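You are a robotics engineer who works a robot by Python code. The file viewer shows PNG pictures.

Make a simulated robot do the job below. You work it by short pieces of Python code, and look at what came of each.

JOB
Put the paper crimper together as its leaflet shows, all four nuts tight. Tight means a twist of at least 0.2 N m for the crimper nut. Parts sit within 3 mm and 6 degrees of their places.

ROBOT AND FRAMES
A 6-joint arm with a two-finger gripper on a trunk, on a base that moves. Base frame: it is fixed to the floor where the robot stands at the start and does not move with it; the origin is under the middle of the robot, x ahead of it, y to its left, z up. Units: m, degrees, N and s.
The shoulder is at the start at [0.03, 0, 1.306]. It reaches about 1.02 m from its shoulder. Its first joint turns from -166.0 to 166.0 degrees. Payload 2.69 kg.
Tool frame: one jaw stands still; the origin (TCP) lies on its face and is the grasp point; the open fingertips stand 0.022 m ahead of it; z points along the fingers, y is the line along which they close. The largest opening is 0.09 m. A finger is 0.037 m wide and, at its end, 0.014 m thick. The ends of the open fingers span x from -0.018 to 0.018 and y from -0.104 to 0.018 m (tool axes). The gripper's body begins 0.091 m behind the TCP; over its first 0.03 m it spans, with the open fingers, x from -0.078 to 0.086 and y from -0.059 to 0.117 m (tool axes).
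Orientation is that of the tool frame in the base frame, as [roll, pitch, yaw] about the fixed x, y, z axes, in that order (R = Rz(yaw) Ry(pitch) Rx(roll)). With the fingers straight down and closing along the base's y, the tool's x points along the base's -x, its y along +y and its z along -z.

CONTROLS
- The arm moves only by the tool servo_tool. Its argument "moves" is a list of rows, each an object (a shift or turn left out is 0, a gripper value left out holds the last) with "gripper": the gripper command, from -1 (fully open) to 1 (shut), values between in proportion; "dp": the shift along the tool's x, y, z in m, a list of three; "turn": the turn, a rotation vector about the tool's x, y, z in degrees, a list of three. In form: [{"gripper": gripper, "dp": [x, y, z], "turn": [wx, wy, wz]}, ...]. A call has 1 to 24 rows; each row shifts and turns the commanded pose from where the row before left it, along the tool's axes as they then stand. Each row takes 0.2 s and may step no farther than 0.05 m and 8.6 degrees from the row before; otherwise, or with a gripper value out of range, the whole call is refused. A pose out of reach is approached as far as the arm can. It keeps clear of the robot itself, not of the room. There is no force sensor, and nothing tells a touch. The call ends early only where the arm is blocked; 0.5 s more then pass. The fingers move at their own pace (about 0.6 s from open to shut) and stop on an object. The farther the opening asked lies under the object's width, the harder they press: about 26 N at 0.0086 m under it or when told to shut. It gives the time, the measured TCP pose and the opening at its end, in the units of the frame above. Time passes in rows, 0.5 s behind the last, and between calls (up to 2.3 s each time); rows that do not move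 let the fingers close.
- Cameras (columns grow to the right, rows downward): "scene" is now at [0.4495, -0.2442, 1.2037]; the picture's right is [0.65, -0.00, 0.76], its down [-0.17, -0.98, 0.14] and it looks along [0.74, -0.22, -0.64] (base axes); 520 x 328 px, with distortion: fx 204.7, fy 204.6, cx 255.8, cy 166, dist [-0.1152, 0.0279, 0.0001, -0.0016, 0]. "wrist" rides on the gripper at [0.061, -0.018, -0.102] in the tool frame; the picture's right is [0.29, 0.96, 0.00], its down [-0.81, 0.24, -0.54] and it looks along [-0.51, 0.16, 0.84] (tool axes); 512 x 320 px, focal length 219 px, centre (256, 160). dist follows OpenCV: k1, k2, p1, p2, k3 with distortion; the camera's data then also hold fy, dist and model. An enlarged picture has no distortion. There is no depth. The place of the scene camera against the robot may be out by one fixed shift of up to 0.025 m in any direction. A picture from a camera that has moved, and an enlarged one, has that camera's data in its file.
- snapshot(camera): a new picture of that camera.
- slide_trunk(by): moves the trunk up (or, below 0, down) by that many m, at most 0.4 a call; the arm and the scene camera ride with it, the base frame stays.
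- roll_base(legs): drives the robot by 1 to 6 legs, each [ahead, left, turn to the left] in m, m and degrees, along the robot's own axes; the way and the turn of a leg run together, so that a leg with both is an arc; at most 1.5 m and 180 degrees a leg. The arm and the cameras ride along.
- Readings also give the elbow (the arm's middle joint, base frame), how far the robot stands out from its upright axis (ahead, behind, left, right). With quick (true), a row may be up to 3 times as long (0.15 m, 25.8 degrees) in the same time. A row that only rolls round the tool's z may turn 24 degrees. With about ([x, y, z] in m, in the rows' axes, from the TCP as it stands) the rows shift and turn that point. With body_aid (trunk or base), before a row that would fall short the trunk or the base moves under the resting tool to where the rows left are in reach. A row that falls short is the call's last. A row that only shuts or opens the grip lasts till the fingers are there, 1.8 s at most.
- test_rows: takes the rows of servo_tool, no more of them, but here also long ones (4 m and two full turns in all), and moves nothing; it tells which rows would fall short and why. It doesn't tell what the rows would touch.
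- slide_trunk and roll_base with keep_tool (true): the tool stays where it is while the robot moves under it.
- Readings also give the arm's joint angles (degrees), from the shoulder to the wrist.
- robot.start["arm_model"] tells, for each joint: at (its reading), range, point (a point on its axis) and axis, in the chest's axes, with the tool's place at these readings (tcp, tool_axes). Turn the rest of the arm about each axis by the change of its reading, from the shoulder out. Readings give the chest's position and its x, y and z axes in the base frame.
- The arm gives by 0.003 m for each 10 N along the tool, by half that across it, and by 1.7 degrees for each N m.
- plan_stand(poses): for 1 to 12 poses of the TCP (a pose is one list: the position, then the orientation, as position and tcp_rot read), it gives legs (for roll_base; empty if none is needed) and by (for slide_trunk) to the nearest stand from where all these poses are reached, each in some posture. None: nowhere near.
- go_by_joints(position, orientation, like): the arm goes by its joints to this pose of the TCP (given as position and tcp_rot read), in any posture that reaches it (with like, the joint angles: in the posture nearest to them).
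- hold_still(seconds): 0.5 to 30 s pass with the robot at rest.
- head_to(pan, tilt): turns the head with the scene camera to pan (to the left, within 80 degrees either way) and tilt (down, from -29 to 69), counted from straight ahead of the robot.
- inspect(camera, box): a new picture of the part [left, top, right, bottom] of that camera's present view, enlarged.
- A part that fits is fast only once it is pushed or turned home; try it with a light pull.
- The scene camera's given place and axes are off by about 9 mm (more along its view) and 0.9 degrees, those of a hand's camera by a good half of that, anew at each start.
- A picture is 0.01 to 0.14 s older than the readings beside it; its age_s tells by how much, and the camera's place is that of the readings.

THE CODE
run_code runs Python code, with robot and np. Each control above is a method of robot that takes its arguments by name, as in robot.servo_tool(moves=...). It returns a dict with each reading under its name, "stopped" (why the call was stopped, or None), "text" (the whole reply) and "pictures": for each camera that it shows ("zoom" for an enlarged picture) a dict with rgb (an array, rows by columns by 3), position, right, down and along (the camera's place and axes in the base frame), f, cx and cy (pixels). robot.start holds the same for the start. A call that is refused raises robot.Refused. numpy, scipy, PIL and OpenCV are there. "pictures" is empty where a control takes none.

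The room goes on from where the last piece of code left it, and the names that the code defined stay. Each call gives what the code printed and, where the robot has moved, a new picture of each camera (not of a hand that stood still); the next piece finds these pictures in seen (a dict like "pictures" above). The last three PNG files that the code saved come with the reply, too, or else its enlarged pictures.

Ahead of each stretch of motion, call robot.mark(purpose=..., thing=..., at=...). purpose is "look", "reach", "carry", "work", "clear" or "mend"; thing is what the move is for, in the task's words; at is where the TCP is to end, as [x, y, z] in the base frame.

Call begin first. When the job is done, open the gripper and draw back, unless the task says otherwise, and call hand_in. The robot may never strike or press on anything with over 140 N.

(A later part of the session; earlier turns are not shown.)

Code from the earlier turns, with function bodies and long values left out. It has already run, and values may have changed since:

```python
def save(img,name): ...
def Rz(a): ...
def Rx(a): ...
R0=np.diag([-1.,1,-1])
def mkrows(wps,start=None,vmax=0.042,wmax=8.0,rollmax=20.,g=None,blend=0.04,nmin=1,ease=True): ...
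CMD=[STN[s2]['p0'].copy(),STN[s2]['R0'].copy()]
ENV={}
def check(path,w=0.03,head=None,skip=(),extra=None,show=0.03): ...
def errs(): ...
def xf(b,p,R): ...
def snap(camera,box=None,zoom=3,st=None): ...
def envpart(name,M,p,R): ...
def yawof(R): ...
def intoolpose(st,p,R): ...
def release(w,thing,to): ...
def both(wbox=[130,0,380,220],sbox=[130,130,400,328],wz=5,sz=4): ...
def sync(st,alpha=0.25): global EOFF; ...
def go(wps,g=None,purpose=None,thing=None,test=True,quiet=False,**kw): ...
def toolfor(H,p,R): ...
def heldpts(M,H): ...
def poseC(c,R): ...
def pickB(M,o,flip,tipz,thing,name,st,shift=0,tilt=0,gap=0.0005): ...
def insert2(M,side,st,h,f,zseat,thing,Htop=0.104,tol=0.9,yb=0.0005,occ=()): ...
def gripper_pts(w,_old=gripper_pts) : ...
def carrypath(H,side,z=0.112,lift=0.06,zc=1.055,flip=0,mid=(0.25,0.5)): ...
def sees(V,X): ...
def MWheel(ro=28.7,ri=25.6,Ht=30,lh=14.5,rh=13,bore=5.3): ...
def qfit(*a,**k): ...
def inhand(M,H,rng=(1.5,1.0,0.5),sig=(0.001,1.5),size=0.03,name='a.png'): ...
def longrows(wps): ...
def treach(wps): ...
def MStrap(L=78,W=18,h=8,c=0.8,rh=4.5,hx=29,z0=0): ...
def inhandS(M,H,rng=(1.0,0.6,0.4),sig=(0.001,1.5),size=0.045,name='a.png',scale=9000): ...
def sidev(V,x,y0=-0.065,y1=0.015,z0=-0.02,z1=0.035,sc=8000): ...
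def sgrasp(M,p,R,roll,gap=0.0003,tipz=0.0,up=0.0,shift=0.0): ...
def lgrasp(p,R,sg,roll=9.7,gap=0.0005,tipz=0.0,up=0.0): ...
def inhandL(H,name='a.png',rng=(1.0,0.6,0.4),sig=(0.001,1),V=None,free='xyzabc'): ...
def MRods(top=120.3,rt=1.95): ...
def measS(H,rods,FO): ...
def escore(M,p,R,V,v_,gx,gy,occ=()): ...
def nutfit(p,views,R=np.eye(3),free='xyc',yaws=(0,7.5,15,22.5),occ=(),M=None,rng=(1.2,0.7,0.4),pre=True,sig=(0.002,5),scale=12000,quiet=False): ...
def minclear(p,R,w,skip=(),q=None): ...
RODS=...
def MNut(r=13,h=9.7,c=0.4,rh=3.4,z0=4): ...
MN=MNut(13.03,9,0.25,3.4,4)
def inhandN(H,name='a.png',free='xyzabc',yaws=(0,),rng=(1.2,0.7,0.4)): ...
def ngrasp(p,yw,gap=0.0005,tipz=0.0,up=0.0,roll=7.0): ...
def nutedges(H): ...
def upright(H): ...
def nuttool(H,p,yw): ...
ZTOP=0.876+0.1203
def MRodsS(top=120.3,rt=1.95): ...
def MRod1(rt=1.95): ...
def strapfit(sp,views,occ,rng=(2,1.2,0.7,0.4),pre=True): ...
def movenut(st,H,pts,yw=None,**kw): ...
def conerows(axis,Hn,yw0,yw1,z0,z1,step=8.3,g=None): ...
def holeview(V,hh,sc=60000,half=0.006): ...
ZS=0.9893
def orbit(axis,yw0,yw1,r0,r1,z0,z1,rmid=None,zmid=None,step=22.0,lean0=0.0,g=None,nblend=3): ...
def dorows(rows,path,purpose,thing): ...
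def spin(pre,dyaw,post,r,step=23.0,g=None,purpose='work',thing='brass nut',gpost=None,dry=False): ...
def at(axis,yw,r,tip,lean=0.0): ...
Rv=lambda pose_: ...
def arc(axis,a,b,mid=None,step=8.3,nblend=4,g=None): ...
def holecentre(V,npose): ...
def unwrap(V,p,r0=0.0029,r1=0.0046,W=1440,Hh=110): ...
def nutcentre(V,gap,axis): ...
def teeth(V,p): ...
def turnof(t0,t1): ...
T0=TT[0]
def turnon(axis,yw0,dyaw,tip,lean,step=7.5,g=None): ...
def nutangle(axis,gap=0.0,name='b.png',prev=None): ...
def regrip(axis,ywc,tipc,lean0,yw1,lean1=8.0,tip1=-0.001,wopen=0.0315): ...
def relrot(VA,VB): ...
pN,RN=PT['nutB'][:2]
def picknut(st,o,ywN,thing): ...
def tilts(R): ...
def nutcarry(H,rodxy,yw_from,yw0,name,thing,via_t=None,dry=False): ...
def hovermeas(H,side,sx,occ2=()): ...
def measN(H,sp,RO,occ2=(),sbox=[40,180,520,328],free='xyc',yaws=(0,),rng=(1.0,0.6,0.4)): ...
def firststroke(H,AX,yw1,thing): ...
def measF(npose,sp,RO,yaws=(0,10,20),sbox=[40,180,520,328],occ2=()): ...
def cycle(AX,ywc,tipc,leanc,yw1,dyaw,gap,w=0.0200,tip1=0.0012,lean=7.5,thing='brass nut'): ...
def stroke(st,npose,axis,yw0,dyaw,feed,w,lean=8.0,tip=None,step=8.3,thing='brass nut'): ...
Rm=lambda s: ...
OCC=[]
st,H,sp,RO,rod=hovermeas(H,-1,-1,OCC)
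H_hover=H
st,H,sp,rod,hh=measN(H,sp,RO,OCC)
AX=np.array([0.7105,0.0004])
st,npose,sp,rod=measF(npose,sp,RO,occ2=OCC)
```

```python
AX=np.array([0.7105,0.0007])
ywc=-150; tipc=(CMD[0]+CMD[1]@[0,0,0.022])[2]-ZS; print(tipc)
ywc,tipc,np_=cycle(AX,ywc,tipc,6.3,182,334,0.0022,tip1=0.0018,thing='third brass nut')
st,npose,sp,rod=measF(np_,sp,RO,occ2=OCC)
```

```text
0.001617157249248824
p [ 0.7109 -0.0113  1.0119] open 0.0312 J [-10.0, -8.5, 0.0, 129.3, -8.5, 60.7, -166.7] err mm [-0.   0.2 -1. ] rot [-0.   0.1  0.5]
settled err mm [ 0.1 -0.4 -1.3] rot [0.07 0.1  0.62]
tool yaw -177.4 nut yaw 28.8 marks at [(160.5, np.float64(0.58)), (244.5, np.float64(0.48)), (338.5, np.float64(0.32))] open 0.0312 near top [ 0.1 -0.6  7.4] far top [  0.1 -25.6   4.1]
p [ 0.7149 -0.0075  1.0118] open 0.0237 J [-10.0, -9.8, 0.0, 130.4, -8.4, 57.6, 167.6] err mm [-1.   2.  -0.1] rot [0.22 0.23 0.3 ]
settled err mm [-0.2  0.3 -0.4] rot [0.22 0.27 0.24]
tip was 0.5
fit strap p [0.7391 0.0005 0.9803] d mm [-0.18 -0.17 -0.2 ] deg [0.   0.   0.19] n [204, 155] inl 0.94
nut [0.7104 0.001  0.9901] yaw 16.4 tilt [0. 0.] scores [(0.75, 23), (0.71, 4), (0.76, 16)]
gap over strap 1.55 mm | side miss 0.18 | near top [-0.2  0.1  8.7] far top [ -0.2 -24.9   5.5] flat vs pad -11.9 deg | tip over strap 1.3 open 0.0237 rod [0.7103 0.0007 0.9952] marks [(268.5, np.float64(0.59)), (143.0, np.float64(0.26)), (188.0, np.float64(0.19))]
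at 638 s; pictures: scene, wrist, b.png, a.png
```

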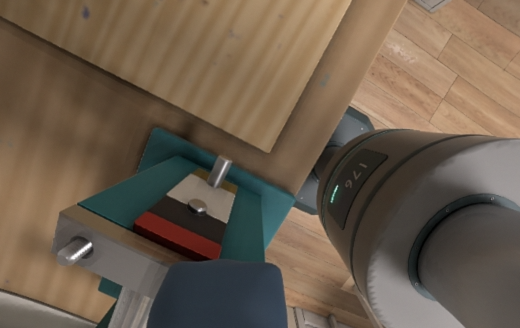

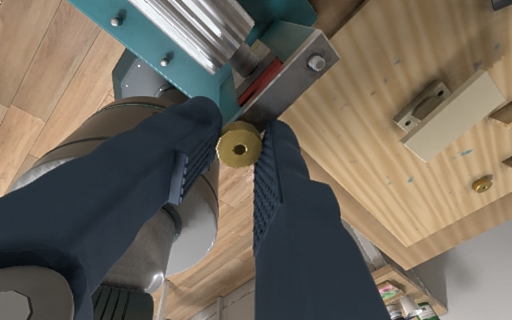

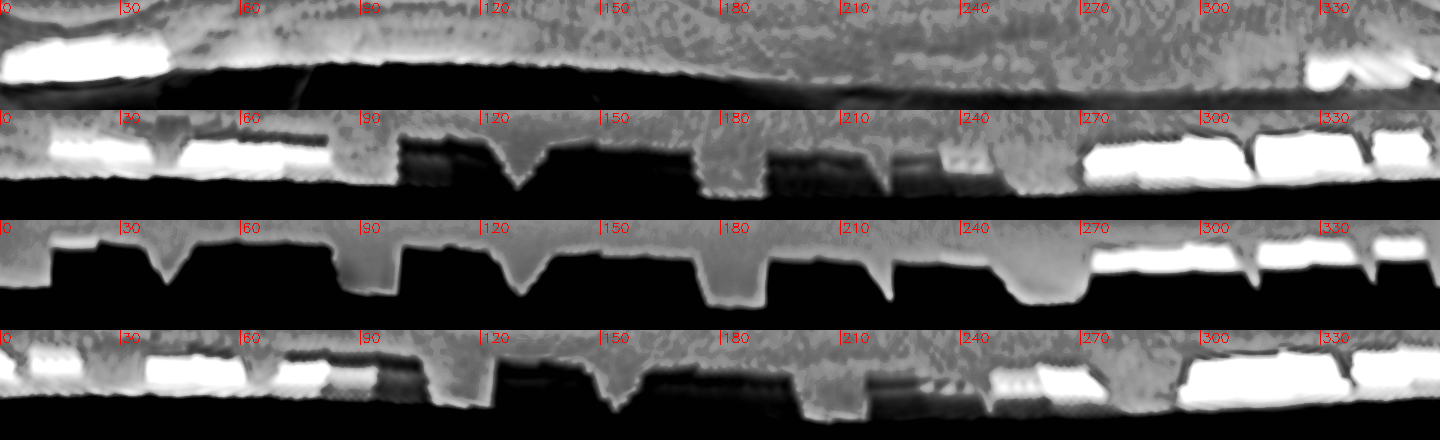

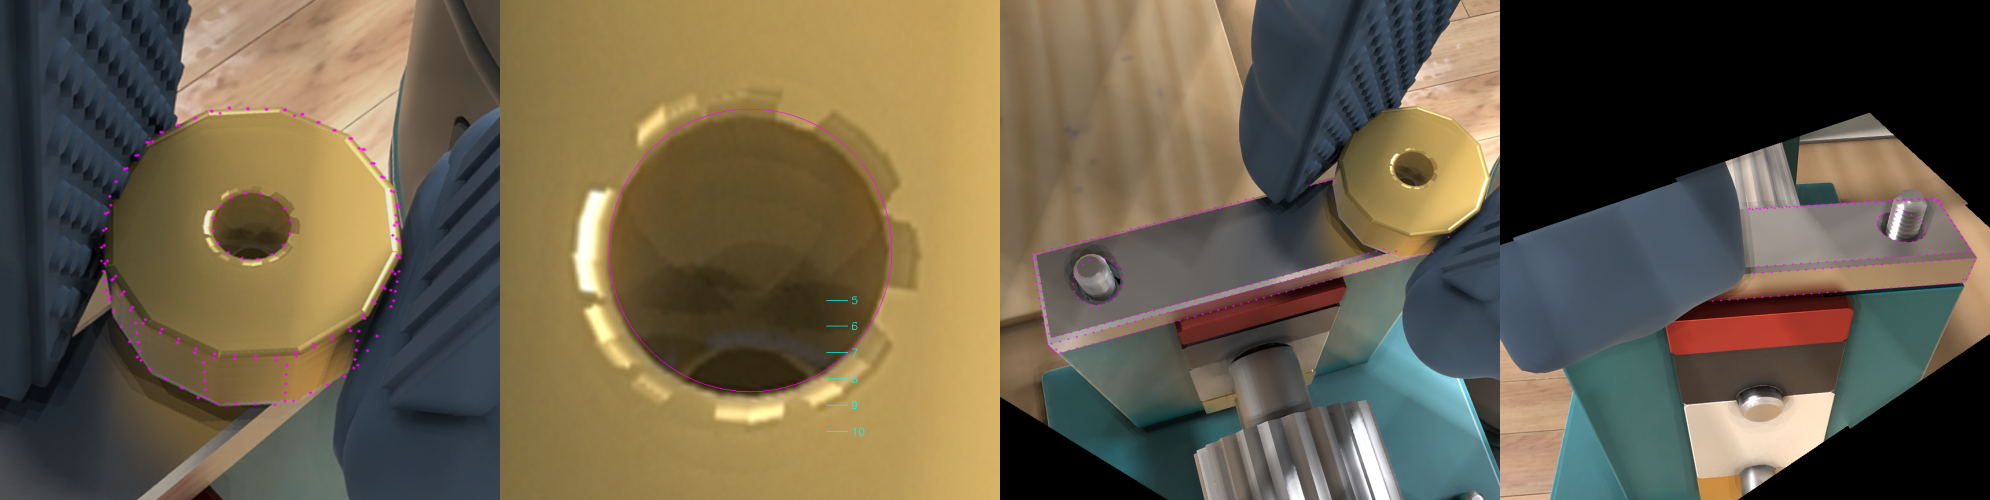

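```python
ywc,tipc,np_=cycle(AX,ywc,tipc,7.5,182,334,0.0012,tip1=0.0018,thing='third brass nut')
st,npose,sp,rod=measF(np_,sp,RO,occ2=OCC)
ywc,tipc,np_=cycle(AX,ywc,tipc,7.5,182,334,0.0003,tip1=0.0018,thing='third brass nut')
st,npose,sp,rod=measF(np_,sp,RO,occ2=OCC)
```

```text
p [ 0.7114 -0.01    1.012 ] open 0.0318 J [-10.0, -8.5, 0.0, 129.2, -8.6, 60.7, -166.3] err mm [ 0.5  1.5 -0.9] rot [-0.1 -0.1  0.2]
settled err mm [ 0.6  0.4 -0.9] rot [0.03 0.05 0.13]
tool yaw -177.9 nut yaw 21.2 marks at [(269.5, np.float64(0.56)), (183.0, np.float64(0.41)), (4.0, np.float64(0.4))] open 0.0318 near top [-0.6 -1.   8.8] far top [ -0.6 -26.    5.5]
p [ 0.7146 -0.0091  1.0112] open 0.0234 J [-10.1, -9.7, 0.0, 130.4, -8.6, 57.7, 168.1] err mm [-1.3  0.3 -0.7] rot [-0.14  0.26  0.1 ]
settled err mm [-0.9 -0.3 -0.3] rot [-0.08  0.36 -0.01]
tip was 0.9
fit strap p [0.7388 0.0001 0.9809] d mm [-0.29  0.06  0.57] deg [ 0.    0.   -0.04] n [192, 164] inl 0.96
nut [0.7104 0.0007 0.9898] yaw 0.9 tilt [0. 0.] scores [(0.67, 17), (0.75, 1), (0.74, 7)]
gap over strap 0.31 mm | side miss 0.01 | near top [0.4 0.2 9.5] far top [  0.4 -24.8   6.2] flat vs pad 2.9 deg | tip over strap 0.9 open 0.0234 rod [0.71   0.0003 0.9958] marks [(227.0, np.float64(0.39)), (315.0, np.float64(0.34)), (133.5, np.float64(0.24))]
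p [ 0.7117 -0.0116  1.0117] open 0.0316 J [-10.0, -8.2, 0.0, 128.9, -8.5, 61.2, -166.5] err mm [ 0.7 -0.1 -1.2] rot [-0.22  0.49  0.3 ]
settled err mm [ 0.6 -0.4 -0.7] rot [-0.01  0.56  0.27]
tool yaw -177.7 nut yaw 8.5 marks at [(229.0, np.float64(0.55)), (318.0, np.float64(0.46)), (51.5, np.float64(0.31))] open 0.0316 near top [-0.  -1.1  9.8] far top [ -0.  -26.1   6.6]
p [ 0.7151 -0.0097  1.0107] open 0.0232 J [-10.1, -9.7, 0.0, 130.4, -8.6, 57.6, 168.0] err mm [-0.8 -0.2 -1.2] rot [0.04 0.14 0.2 ]
settled err mm [-0.8  0.2 -1. ] rot [0.02 0.34 0.1 ]
tip was 1.1
fit strap p [0.7387 0.0002 0.9802] d mm [ 0.44  0.12 -0.64] deg [0. 0. 0.] n [186, 147] inl 0.95
nut [0.7098 0.0004 0.9877] yaw 22.1 tilt [0. 0.] scores [(0.7, 3), (0.74, 16), (0.76, 22)]
gap over strap -0.15 mm | side miss 0.13 | near top [0.  0.2 9.9] far top [ -0.  -24.8   6.7] flat vs pad -6.0 deg | tip over strap 0.9 open 0.0232 rod [0.7099 0.0004 0.9951] marks [(3.5, np.float64(0.46)), (269.5, np.float64(0.43)), (53.0, np.float64(0.39))]
at 678 s; pictures: scene, wrist, b.png, a.png
```

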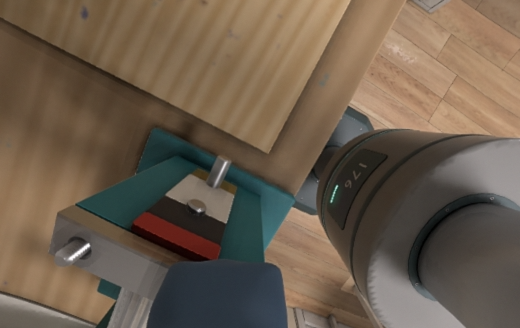

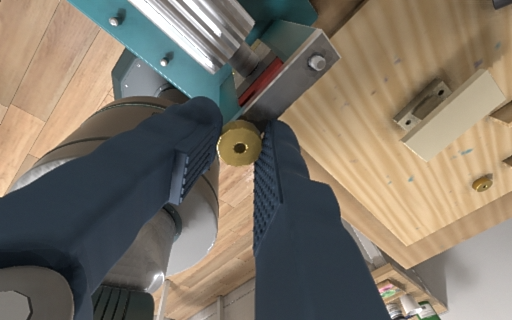

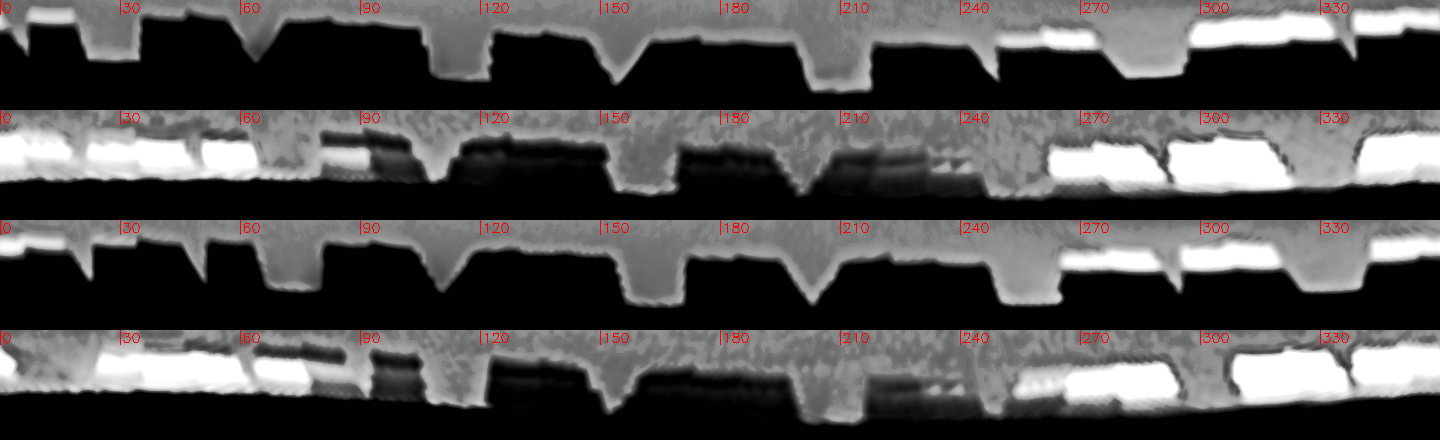

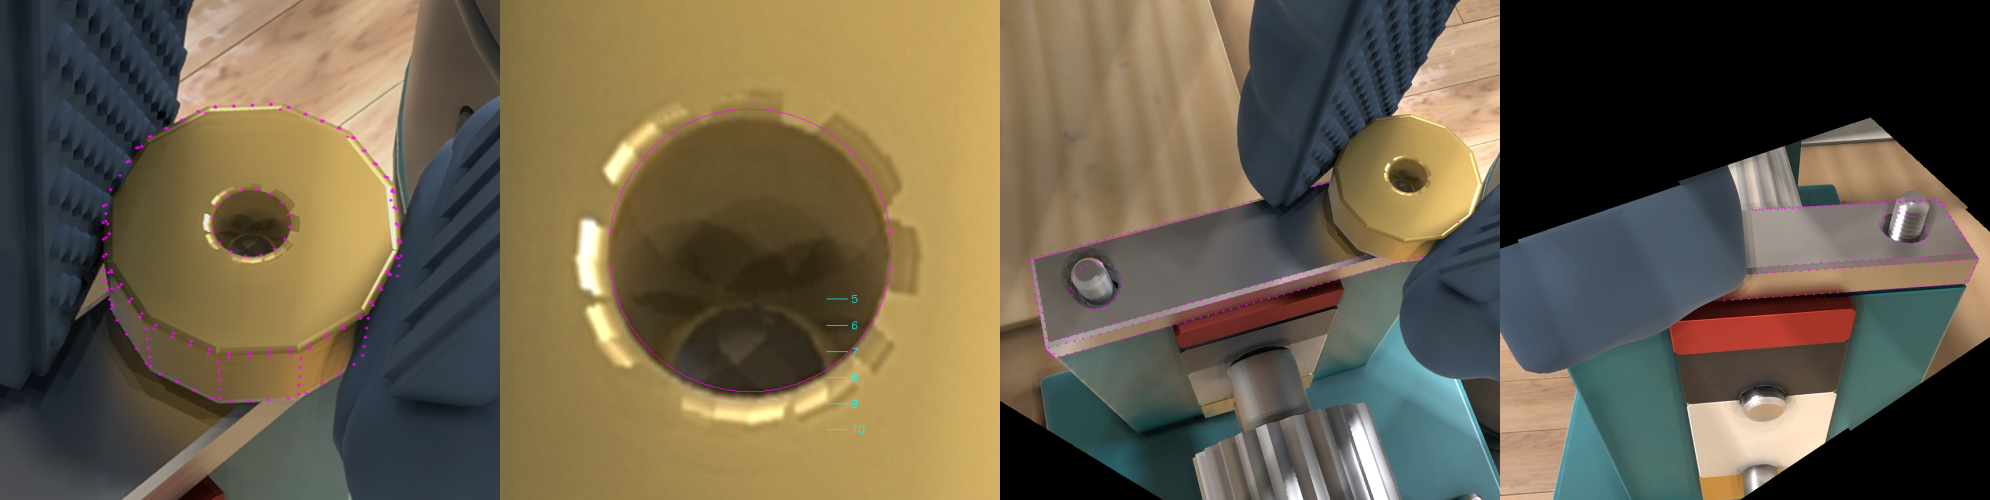

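```python
regrip(AX,ywc,tipc,7.5,182,lean1=8,tip1=0.0018)
st,npose,t=nutangle(AX,-0.0004)
Hc=intoolpose(st,*npose); assert abs(Hc[0][0])<0.0045 and -0.021<Hc[0][1]<-0.012, Hc[0]
ywc,tipc=stroke(st,npose,AX,182,280,0.0006,0.0,lean=8,thing='third brass nut')
st,npose,t=nutangle(AX,-0.0011)
```

```text
p [ 0.7126 -0.012   1.012 ] open 0.0316 J [-10.5, -8.2, 0.0, 129.0, -9.1, 61.3, -165.7] err mm [ 1.7 -0.6 -0.9] rot [-0.12  0.5   0.2 ]
settled err mm [ 0.6 -0.  -1.1] rot [0.03 0.45 0.2 ]
tool yaw -177.8 nut yaw 21.8 marks at [(271.5, np.float64(0.61)), (4.0, np.float64(0.47)), (178.5, np.float64(0.25))] open 0.0316 near top [ 0.6 -1.  10.1] far top [  0.5 -26.    6.6]
p [0.7209 0.0008 1.0115] open 0.0244 J [-8.0, -11.7, 0.0, 132.3, -2.9, 52.1, 109.0] err mm [-0.9  1.7 -0.4] rot [0.06 0.4  0.1 ]
settled err mm [-0.6  1.6 -0.9] rot [0.03 0.38 0.06]
tip was 0.7
tool yaw -97.9 nut yaw 28.7 marks at [(323.5, np.float64(0.31)), (133.0, np.float64(0.23)), (241.0, np.float64(0.21))] open 0.0244 near top [-2.2 -0.4 10.1] far top [ -2.2 -25.4   6.8]
at 696 s; pictures: scene, wrist, b.png, a.png
```

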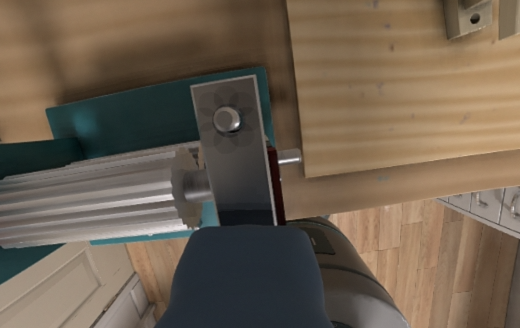

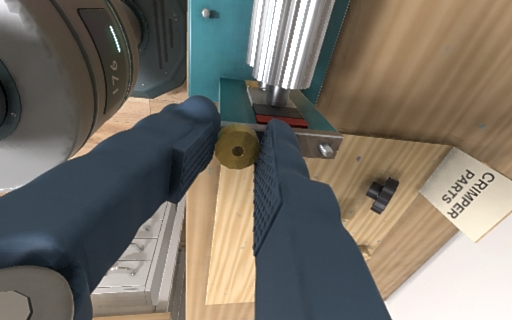

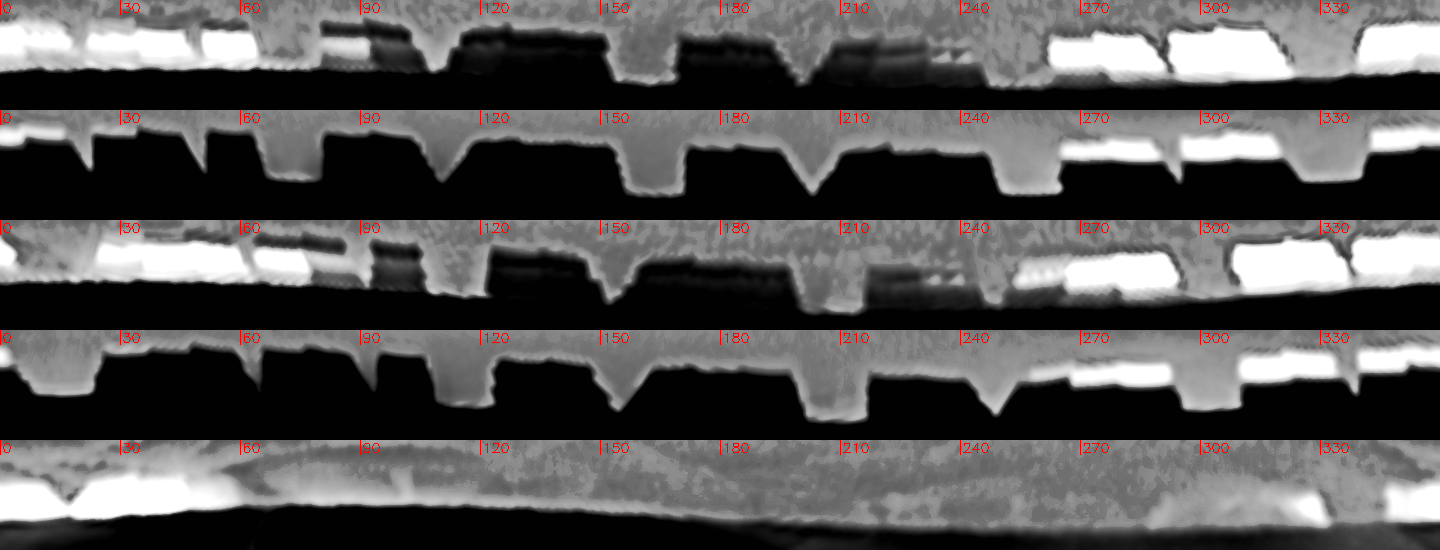

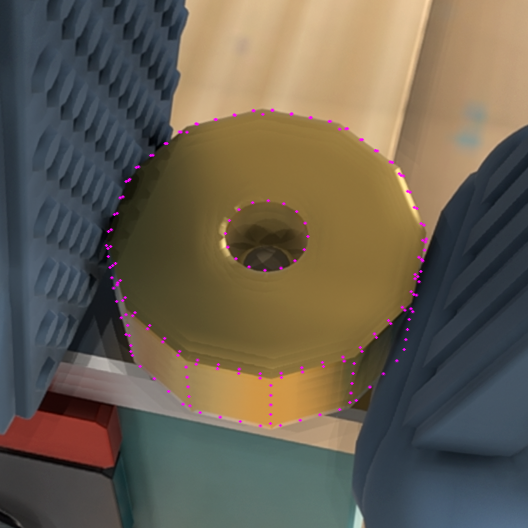

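```python
ywc=turnon(AX,ywc,48,0.001,8.0,step=6)
st,npose,t=nutangle(AX,-0.0011)
st,npose,sp,rod=measF(npose,sp,RO,occ2=OCC)
```

```text
p [ 0.7171 -0.0068  1.0109] open 0.0237 J [-10.4, -10.1, 0.0, 130.8, -8.8, 56.7, 161.9] err mm [ 0.2  2.  -1.2] rot [0.05 0.28 0.7 ]
settled err mm [ 0.3  1.1 -0.7] rot [0.13 0.37 0.63]
tool yaw -145.4 nut yaw 0.8 marks at [(13.0, np.float64(0.57)), (168.0, np.float64(0.33)), (288.5, np.float64(0.3))] open 0.0237 near top [-1.2  0.3 10.6] far top [ -1.3 -24.7   7.2]
fit strap p [0.7387 0.     0.9807] d mm [-0.02 -0.19  0.5 ] deg [0.   0.   0.12] n [164, 139] inl 0.99
nut [0.7101 0.0008 0.9884] yaw 2.5 tilt [0. 0.] scores [(0.71, 3), (0.7, 10), (0.67, 22)]
gap over strap -0.72 mm | side miss 0.12 | near top [-1.3  0.2 10.5] far top [ -1.3 -24.8   7.1] flat vs pad -2.1 deg | tip over strap 0.8 open 0.0237 rod [0.7099 0.0005 0.9956] marks [(13.5, np.float64(0.69)), (157.0, np.float64(0.23)), (165.0, np.float64(0.22))]
at 698 s; pictures: scene, wrist, b.png, a.png
```

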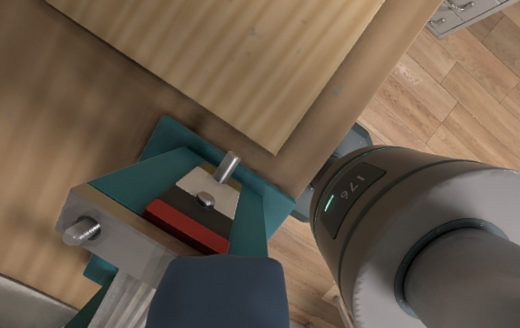

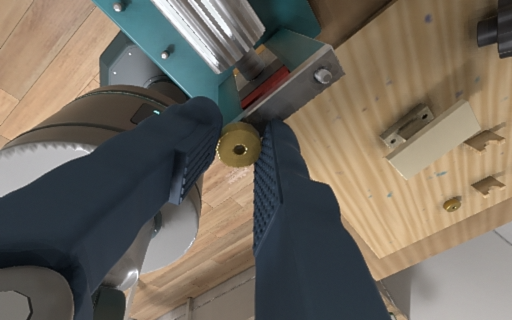

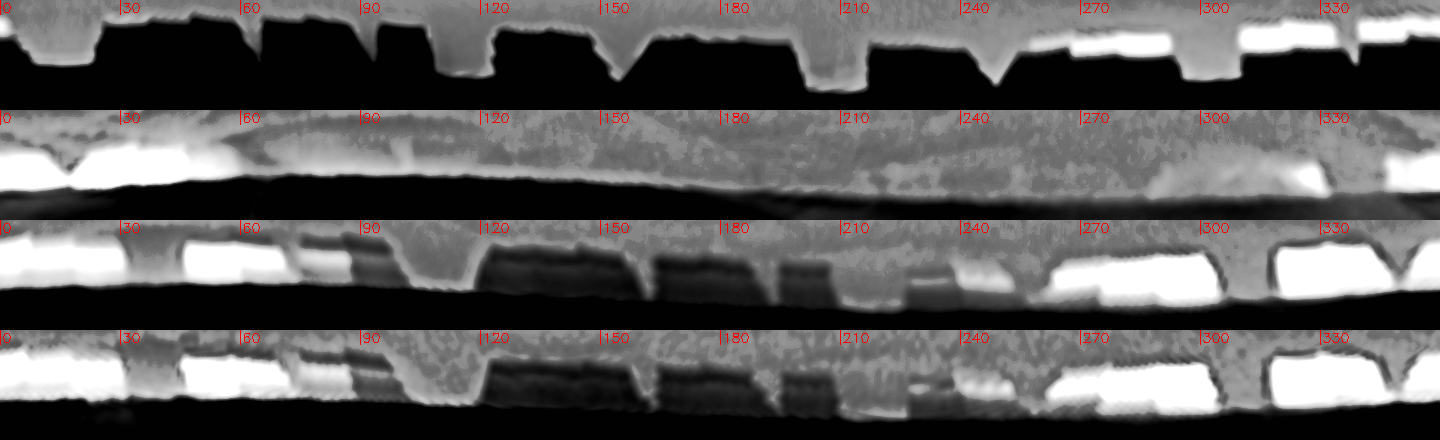

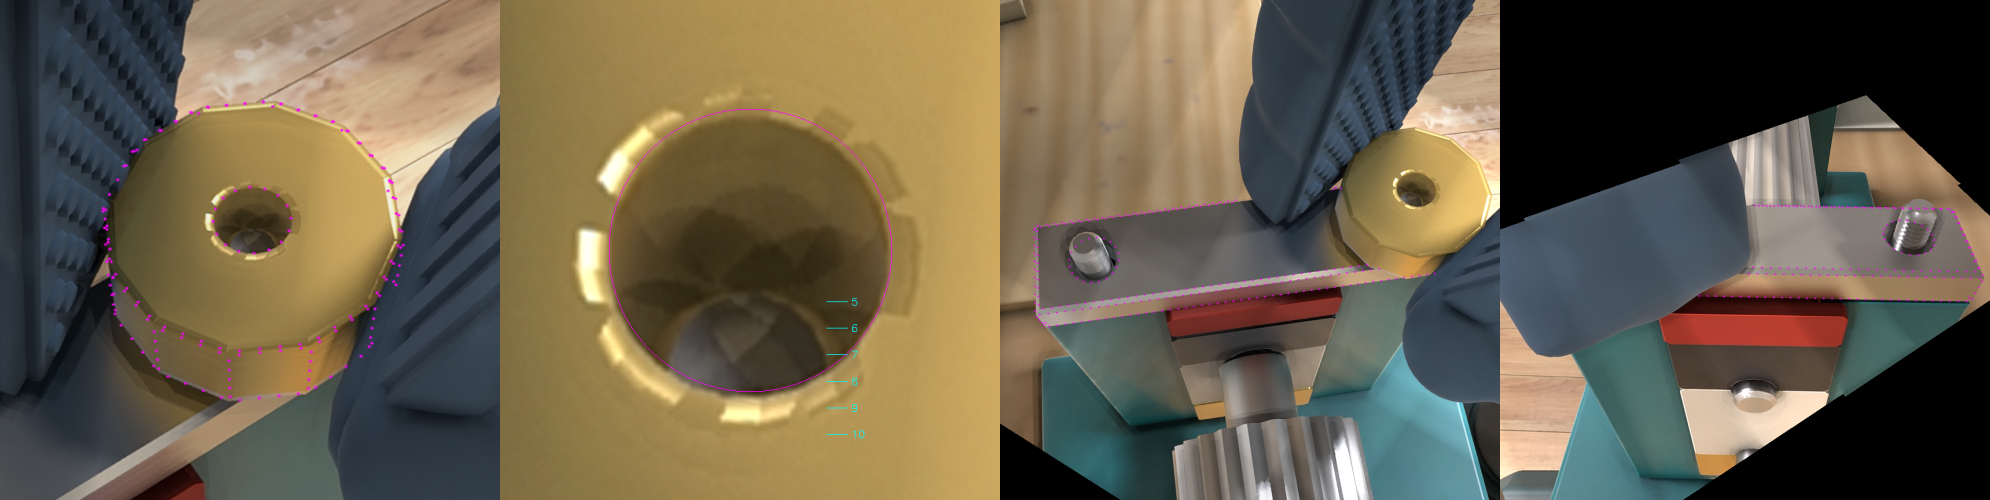

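```python
regrip(AX,ywc,0.001,8.0,-85,lean1=8,tip1=0.0018)
st,npose,t=nutangle(AX,-0.0011)
Hc=intoolpose(st,*npose); assert abs(Hc[0][0])<0.0045 and -0.021<Hc[0][1]<-0.012, Hc[0]
ywc,tipc=stroke(st,npose,AX,-85,64,0.0001,0.0,lean=8,thing='third brass nut',step=7)
st,npose,t=nutangle(AX,-0.0011)
```

```text
p [0.7226 0.0036 1.0116] open 0.0318 J [-7.3, -11.8, 0.0, 132.3, -0.9, 51.8, 94.2] err mm [ 0.   1.8 -1.3] rot [-0.23  0.38 -0.  ]
settled err mm [-0.   1.9 -1.4] rot [-0.24  0.34  0.05]
tool yaw -84.9 nut yaw 5.2 marks at [(102.5, np.float64(0.38)), (341.0, np.float64(0.33)), (135.0, np.float64(0.2))] open 0.0318 near top [-1.8 -1.7 10.4] far top [ -1.8 -26.7   7.1]
p [ 0.7163 -0.0068  1.011 ] open 0.0230 J [-10.4, -10.1, 0.0, 130.8, -9.0, 56.9, 165.3] err mm [-0.1  2.3 -0.9] rot [0.  0.  0.6]
settled err mm [-0.1  0.9 -0.5] rot [0.12 0.1  0.44]
tip was 0.3
tool yaw -148.6 nut yaw 27.6 marks at [(7.0, np.float64(0.62)), (148.0, np.float64(0.27)), (54.5, np.float64(0.27))] open 0.023 near top [-0.7  0.4 10.6] far top [ -0.7 -24.5   7.2]
at 704 s; pictures: scene, wrist, b.png, a.png
```

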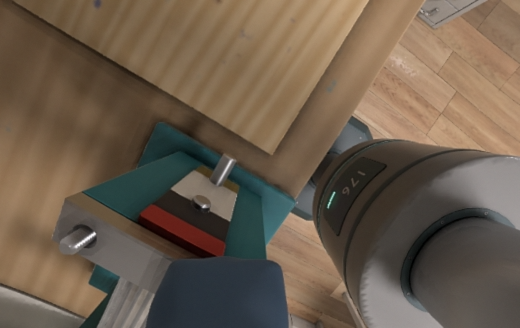

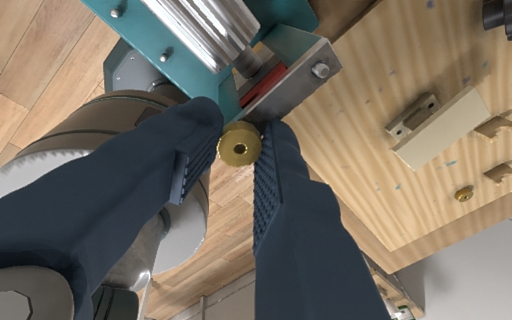

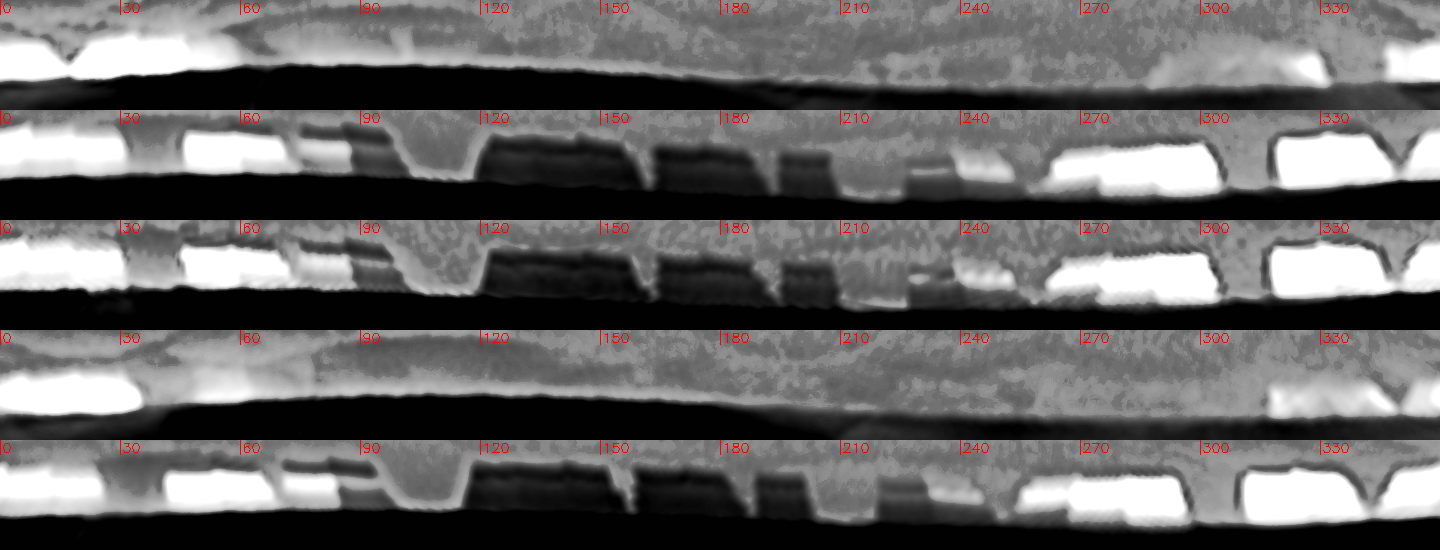

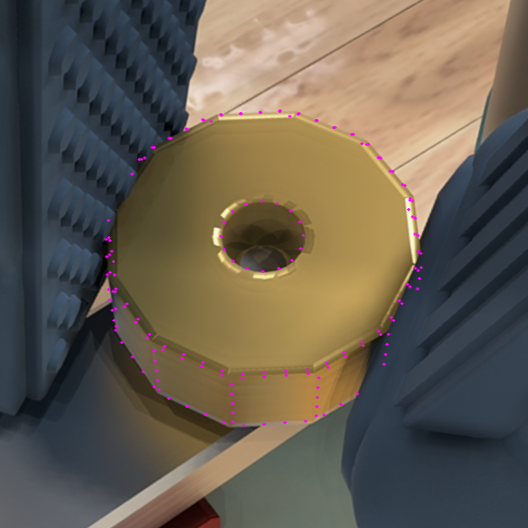

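```python
envpart('nRF',MN,np.r_[AX,ZS-0.0012],Rz(27))
pN=np.array([0.8715,-0.4182,0.8684]); ywN=19
pp,Rp=ngrasp(pN,ywN,0.003); pp=pp+[0,0,0.024]
c=CMD[0].copy(); y0=ywc
Rm=lambda s: Rz(y0+(ywN-y0)*s)@Rx(8-s)@R0
wps=[(c+[0,0,0.018]+Rz(y0)@[0,0.002,0],CMD[1]),(c+[0.008,-0.025,0.04],Rm(0.08)),(np.r_[c[:2]+0.5*(pp-c)[:2],1.04],Rm(0.52)),(pp+[-0.012,0.03,0.075],Rm(0.93)),(pp,Rp)]
rows,path=mkrows(wps,start=CMD,vmax=0.04); print(ywN,len(rows)); check(path,0.033,show=0.02,skip=tuple(k for k in ENV if k.startswith('nRF') or k.startswith('nutD')))
pg,Rg=ngrasp(pN,ywN,0.0008); print(minclear(pg,Rg,0.033,skip=('nutD','board','bench')))
```

```text
19 24
J range [ -9. -12.  83.  -9.  57. -60.] [ 40.  37. 129.   8.  70. 164.]
[(('mov', 'sR:1'), 15, 0), (('fix', 'rod0'), 15, 0), (('mov', 'sR:0'), 15, 0), (('mov', 'rod0'), 16, 0), (('fix', 'sR:0'), 16, 0), (('fix', 'sR:1'), 17, 0), (('mov', 'board'), 18, 23)]
(np.float64(0.027167941297860716), 'fix', 'cradlerollA1')
at 704 s; pictures: none, as the robot has not moved
```

```python
errs()
release(0.033,'third brass nut',c+[0,0,0.018]); errs()
go(wps,purpose='reach',thing='fourth brass nut',vmax=0.04); errs()
st,Vw,Vs=both([150,40,340,220],[150,150,420,328],wz=6,sz=5)
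o=nutfit(pN,[Vw,Vs],free='xyzc',R=RN,yaws=(0,10,20)); save(o[2],'a.png'); print(yawof(o[1]))
```

```text
settled err mm [-0.1  0.9 -0.5] rot [0.12 0.1  0.44]
p [ 0.7165 -0.0073  1.0107] open 0.0332 J [-10.5, -10.0, 0.0, 130.8, -9.2, 56.8, 166.2] err mm [ 0.1  1.8 -1.2] rot [-0.05  0.09 -0.1 ]
settled err mm [-0.1  0.5 -1.1] rot [ 0.03  0.02 -0.2 ]
p [ 0.8668 -0.4027  0.9114] open 0.0332 J [40.3, 35.8, 0.0, 84.4, 4.3, 65.4, -59.7] err mm [ 0.1  1.4 -2.8] rot [ 0.07 -0.19  0.  ]
settled err mm [ 0.2  1.8 -2.5] rot [ 0.06 -0.33 -0.  ]
nut [ 0.8721 -0.4182  0.8681] yaw 19.1 tilt [0. 0.] scores [(0.4, 21), (0.33, 5), (0.4, 19)]
49.1140303648138
at 711 s; pictures: scene, wrist, a.png
```

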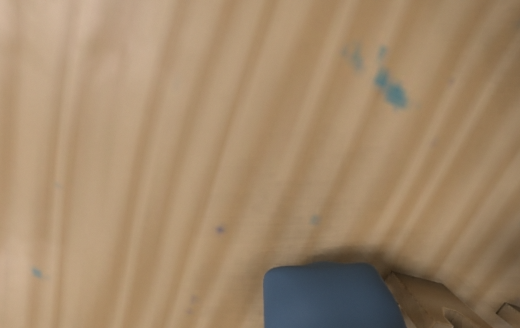

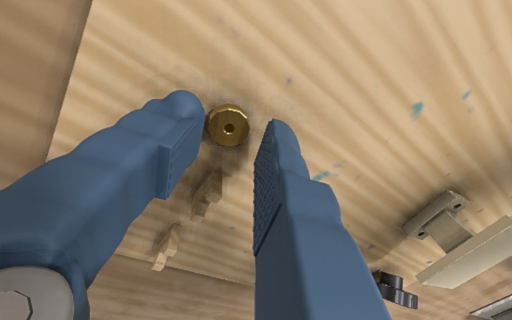

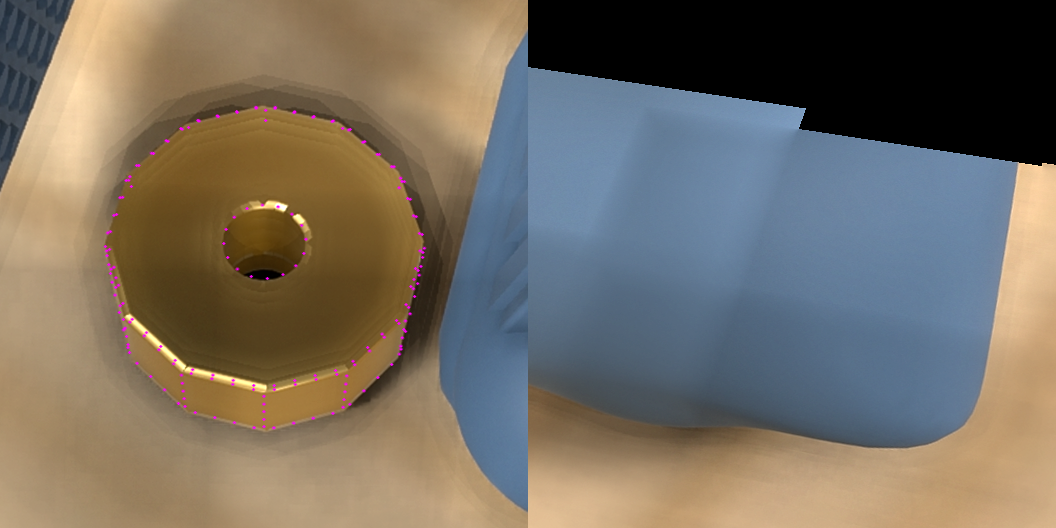

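```python
ywN=19.5
st,H,ok=picknut(st,o,ywN,'fourth brass nut'); print(ok)
```

```text
p [ 0.8684 -0.4061  0.8913] open 0.0332 J [40.4, 37.6, 0.0, 84.6, 3.9, 63.6, -60.2] err mm [0.6 0.1 1.5] rot [-0.16  0.16  0.  ]
settled err mm [ 0.2 -0.   1.1] rot [-0.27  0.12 -0.03]
nut [ 0.8721 -0.4187  0.8681] yaw 20.4 tilt [0. 0.] scores [(0.88, 20)]
[ 0.0002 -0.0156  0.0211] near top [ 0.3 -1.6  9.7] far top [  0.3 -26.6   6.7]
p [ 0.8674 -0.407   0.8906] open 0.0248 J [40.4, 37.6, 0.0, 84.6, 3.8, 63.5, -60.2] err mm [-0.4 -0.8  0.8] rot [-0.22  0.03  0.1 ]
settled err mm [-0.5 -0.9  0.6] rot [-0.3   0.11  0.02]
nut [ 0.8713 -0.4185  0.8681] yaw 20.1 tilt [ 0.  -0.9] scores [(0.89, 20), (0.82, 25), (0.82, 15)]
in hand [  0.01 -14.62  20.74] [-30.6   0.4   5.9] 0.0248
near top [ 0.1 -0.7  9.1] far top [  0.1 -25.8   6.5]
True
at 713 s; pictures: scene, wrist, b.png, a.png
```

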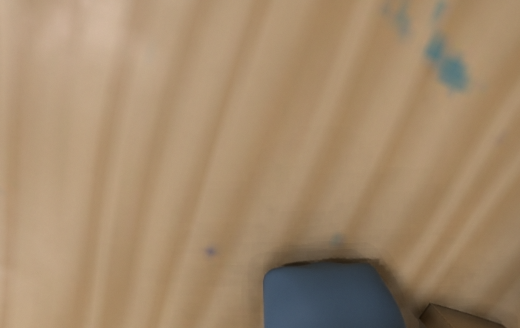

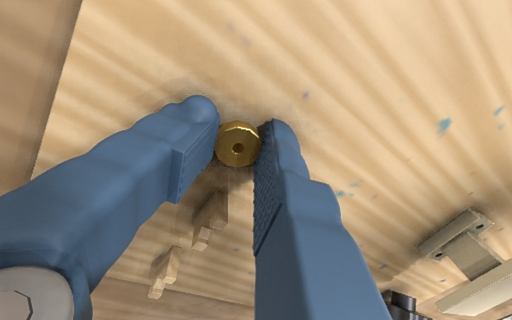

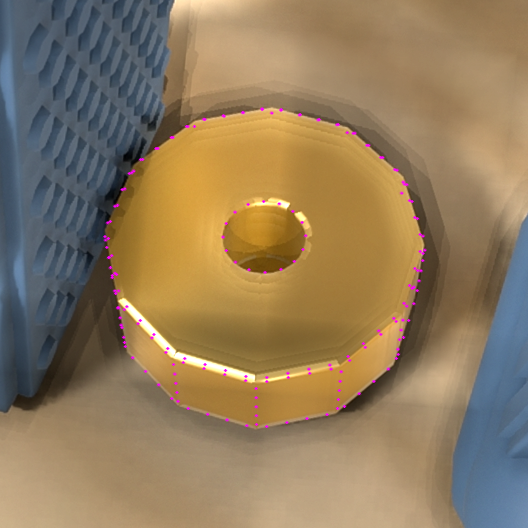

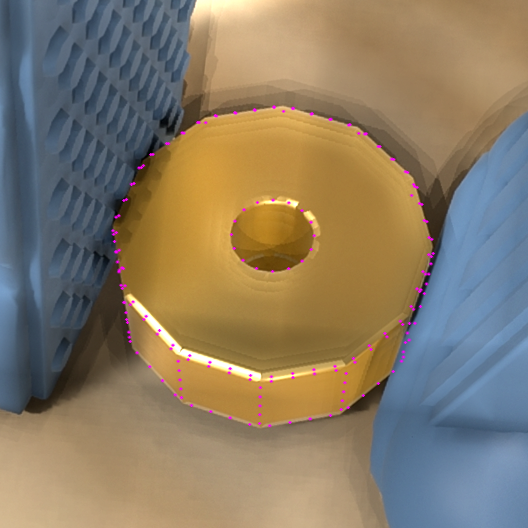

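```python
yw0=178
yf=yawof(CMD[1]@upright(H)[1])
wps=nutcarry(H,RODS['RR'],yf,yw0,'nutD','fourth brass nut')
go(wps[:1],vmax=.006,purpose='carry',thing='fourth brass nut'); envpart('nutD',None,0,0)
st,H,Vw=inhandN(H); print(nutedges(H))
assert abs(H[0][2]-0.0208)<0.002
sync(st)
Hu=upright(H); tgt=np.r_[0.768,0.0005,ZTOP+0.006]+Rz(yw0)@[0.0125,0,0]; hp=CMD[0]+CMD[1]@Hu[0]; D=tgt-hp
yf=yawof(CMD[1]@Hu[1])
pts=[(hp+[0,0,0.063],0.02),(np.r_[hp[:2]+0.18*D[:2],1.015],0.27),(np.r_[hp[:2]+0.5*D[:2],1.03],0.58),(np.r_[hp[:2]+0.9*D[:2],1.026],0.92),(tgt,1.0)]
wps=[toolfor(Hu,p,Rz(yf+(yw0-yf)*s)) for p,s in pts]
rows,path=mkrows(wps,start=CMD,vmax=0.035); print(len(rows)); check(path,0.024,extra=heldpts(MN,H),show=0.012)
go(wps,vmax=.035,purpose='carry',thing='fourth brass nut'); errs()
OCC=[xf(b,np.r_[0.7103,0.0006,ZS-0.0016],Rz(27)) for b in MN['boxes']]
st,H,sp,RO,rod=hovermeas(H,-1,1,OCC)
```

```text
23
J range [  -7.   -3.   81.   -7.   62. -166.] [ 40.  36. 122.   3.  76. -60.]
[(('held', 'rod1'), 10, 22), (('mov', 'rod1'), 11, 21), (('fix', 'rod1'), 13, 22), (('mov', 'sR:0'), 14, 22), (('mov', 'sR:1'), 14, 22), (('fix', 'sR:0'), 14, 22), (('fix', 'sR:1'), 15, 22), (('held', 'sR:0'), 18, 22), (('held', 'sR:1'), 18, 22), (('mov', 'rR:3'), 19, 22), (('fix', 'nRF:4'), 19, 22), (('fix', 'nRF:5'), 19, 22), (('fix', 'nRF:3'), 20, 22), (('mov', 'rR:5'), 20, 22)]
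p [ 0.8661 -0.4065  0.9023] open 0.0248 J [40.0, 36.5, 0.0, 84.8, 2.9, 64.0, -59.2] err mm [-1.7 -0.7  0.7] rot [-0.    0.27 -0.09]
nut [ 0.8704 -0.418   0.8795] yaw 19.9 tilt [ 0.3 -0.2] scores [(0.8, 20)]
in hand [ -0.17 -14.54  21.04] [-30.5   0.5   5.5] 0.0248
near top [-0.1 -0.7  9.3] far top [ -0.1 -25.8   6.9]
23
J range [  -7.   -3.   82.   -6.   62. -166.] [ 40.  36. 122.   3.  75. -60.]
[(('held', 'rod1'), 10, 22), (('mov', 'rod1'), 11, 21)]
p [ 0.7552 -0.0106  1.0258] open 0.0248 J [-7.3, -3.3, 0.0, 121.7, -6.0, 62.8, -166.3] err mm [0.1 0.9 1.2] rot [0.24 0.55 0.  ]
settled err mm [0.  0.3 1. ] rot [ 0.23  0.53 -0.05]
nut [0.7554 0.0015 1.0034] yaw 28.6 tilt [-0.  -1.1] scores [(0.87, 29), (0.85, 8), (0.84, 21)]
in hand [ -0.14 -14.67  21.05] [-30.7  -0.    6.4] 0.0248
near top [-0.2 -0.7  9.5] far top [ -0.2 -25.7   6.7]
fit strap p [ 0.7394 -0.0002  0.9809] d mm [ 0.03  0.15 -0.3 ] deg [0.  0.  0.1] n [119, 107] inl 0.95
fit  p [0.7685 0.     0.9958] d mm [ 0.04 -0.01  0.  ] deg [0. 0. 0.] n [15] inl 1.00
rod in strap [0.0291 0.0001 0.0149] nut-rod [-0.0132  0.0014  0.0076] rod [0.7685 0.     0.9958]
at 718 s; pictures: scene, wrist, c.png, a.png, b.png
```

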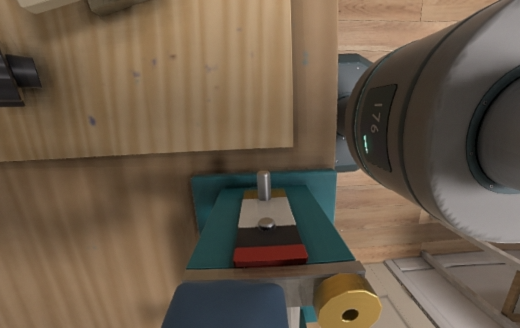

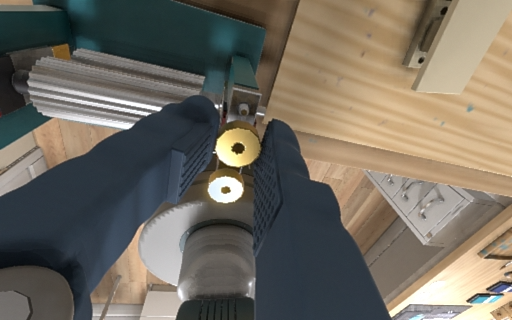

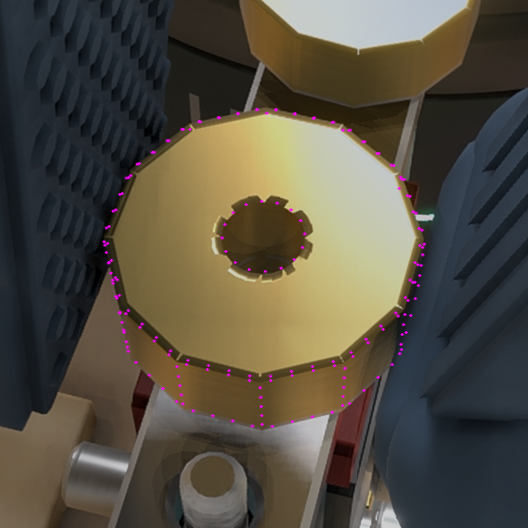

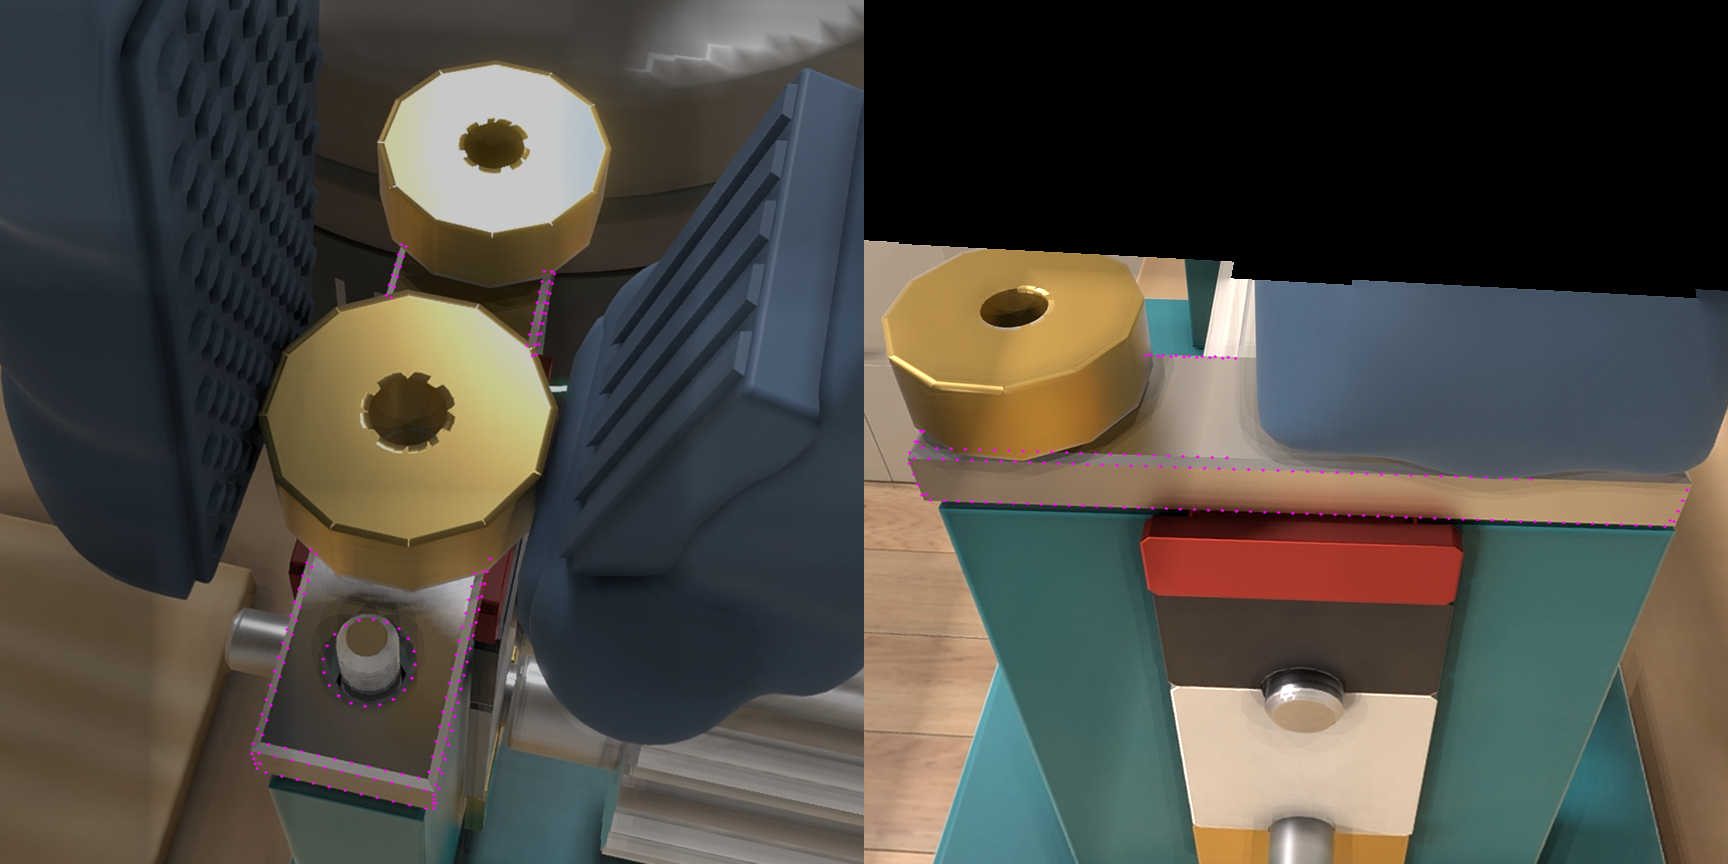

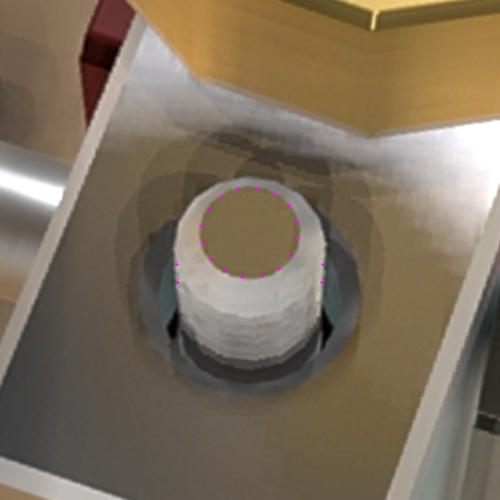

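```python
movenut(st,H,[rod+[-0.002,0,0.005],rod+[0,0,0.0016]],vmax=.006,blend=.003,purpose='carry',thing='fourth brass nut'); errs()
st,H,sp,rod,hh=measN(H,sp,RO,OCC)
```

```text
p [ 0.7678 -0.0114  1.0187] open 0.0248 J [-7.6, -1.2, 0.0, 120.5, -7.4, 61.8, -165.3] err mm [-0.5  0.7 -1.3] rot [-0.18 -0.34  0.15]
settled err mm [-0.   0.4 -1.4] rot [-0.11 -0.3   0.1 ]
nut [0.7687 0.0004 0.996 ] yaw 28.7 tilt [-0.3  0.1] scores [(0.88, 29)]
fit strap p [ 0.739  -0.0004  0.9805] d mm [-0.37  0.3  -0.39] deg [0.   0.   0.04] n [76, 108] inl 0.93
in hand [ -0.09 -14.66  21.05] near top [-0.1 -0.7  9.5] far top [ -0.1 -25.7   6.7] open 0.0248 | nut-rod mm [0.51 0.58 0.61]
at 720 s; pictures: scene, wrist, a.png
```

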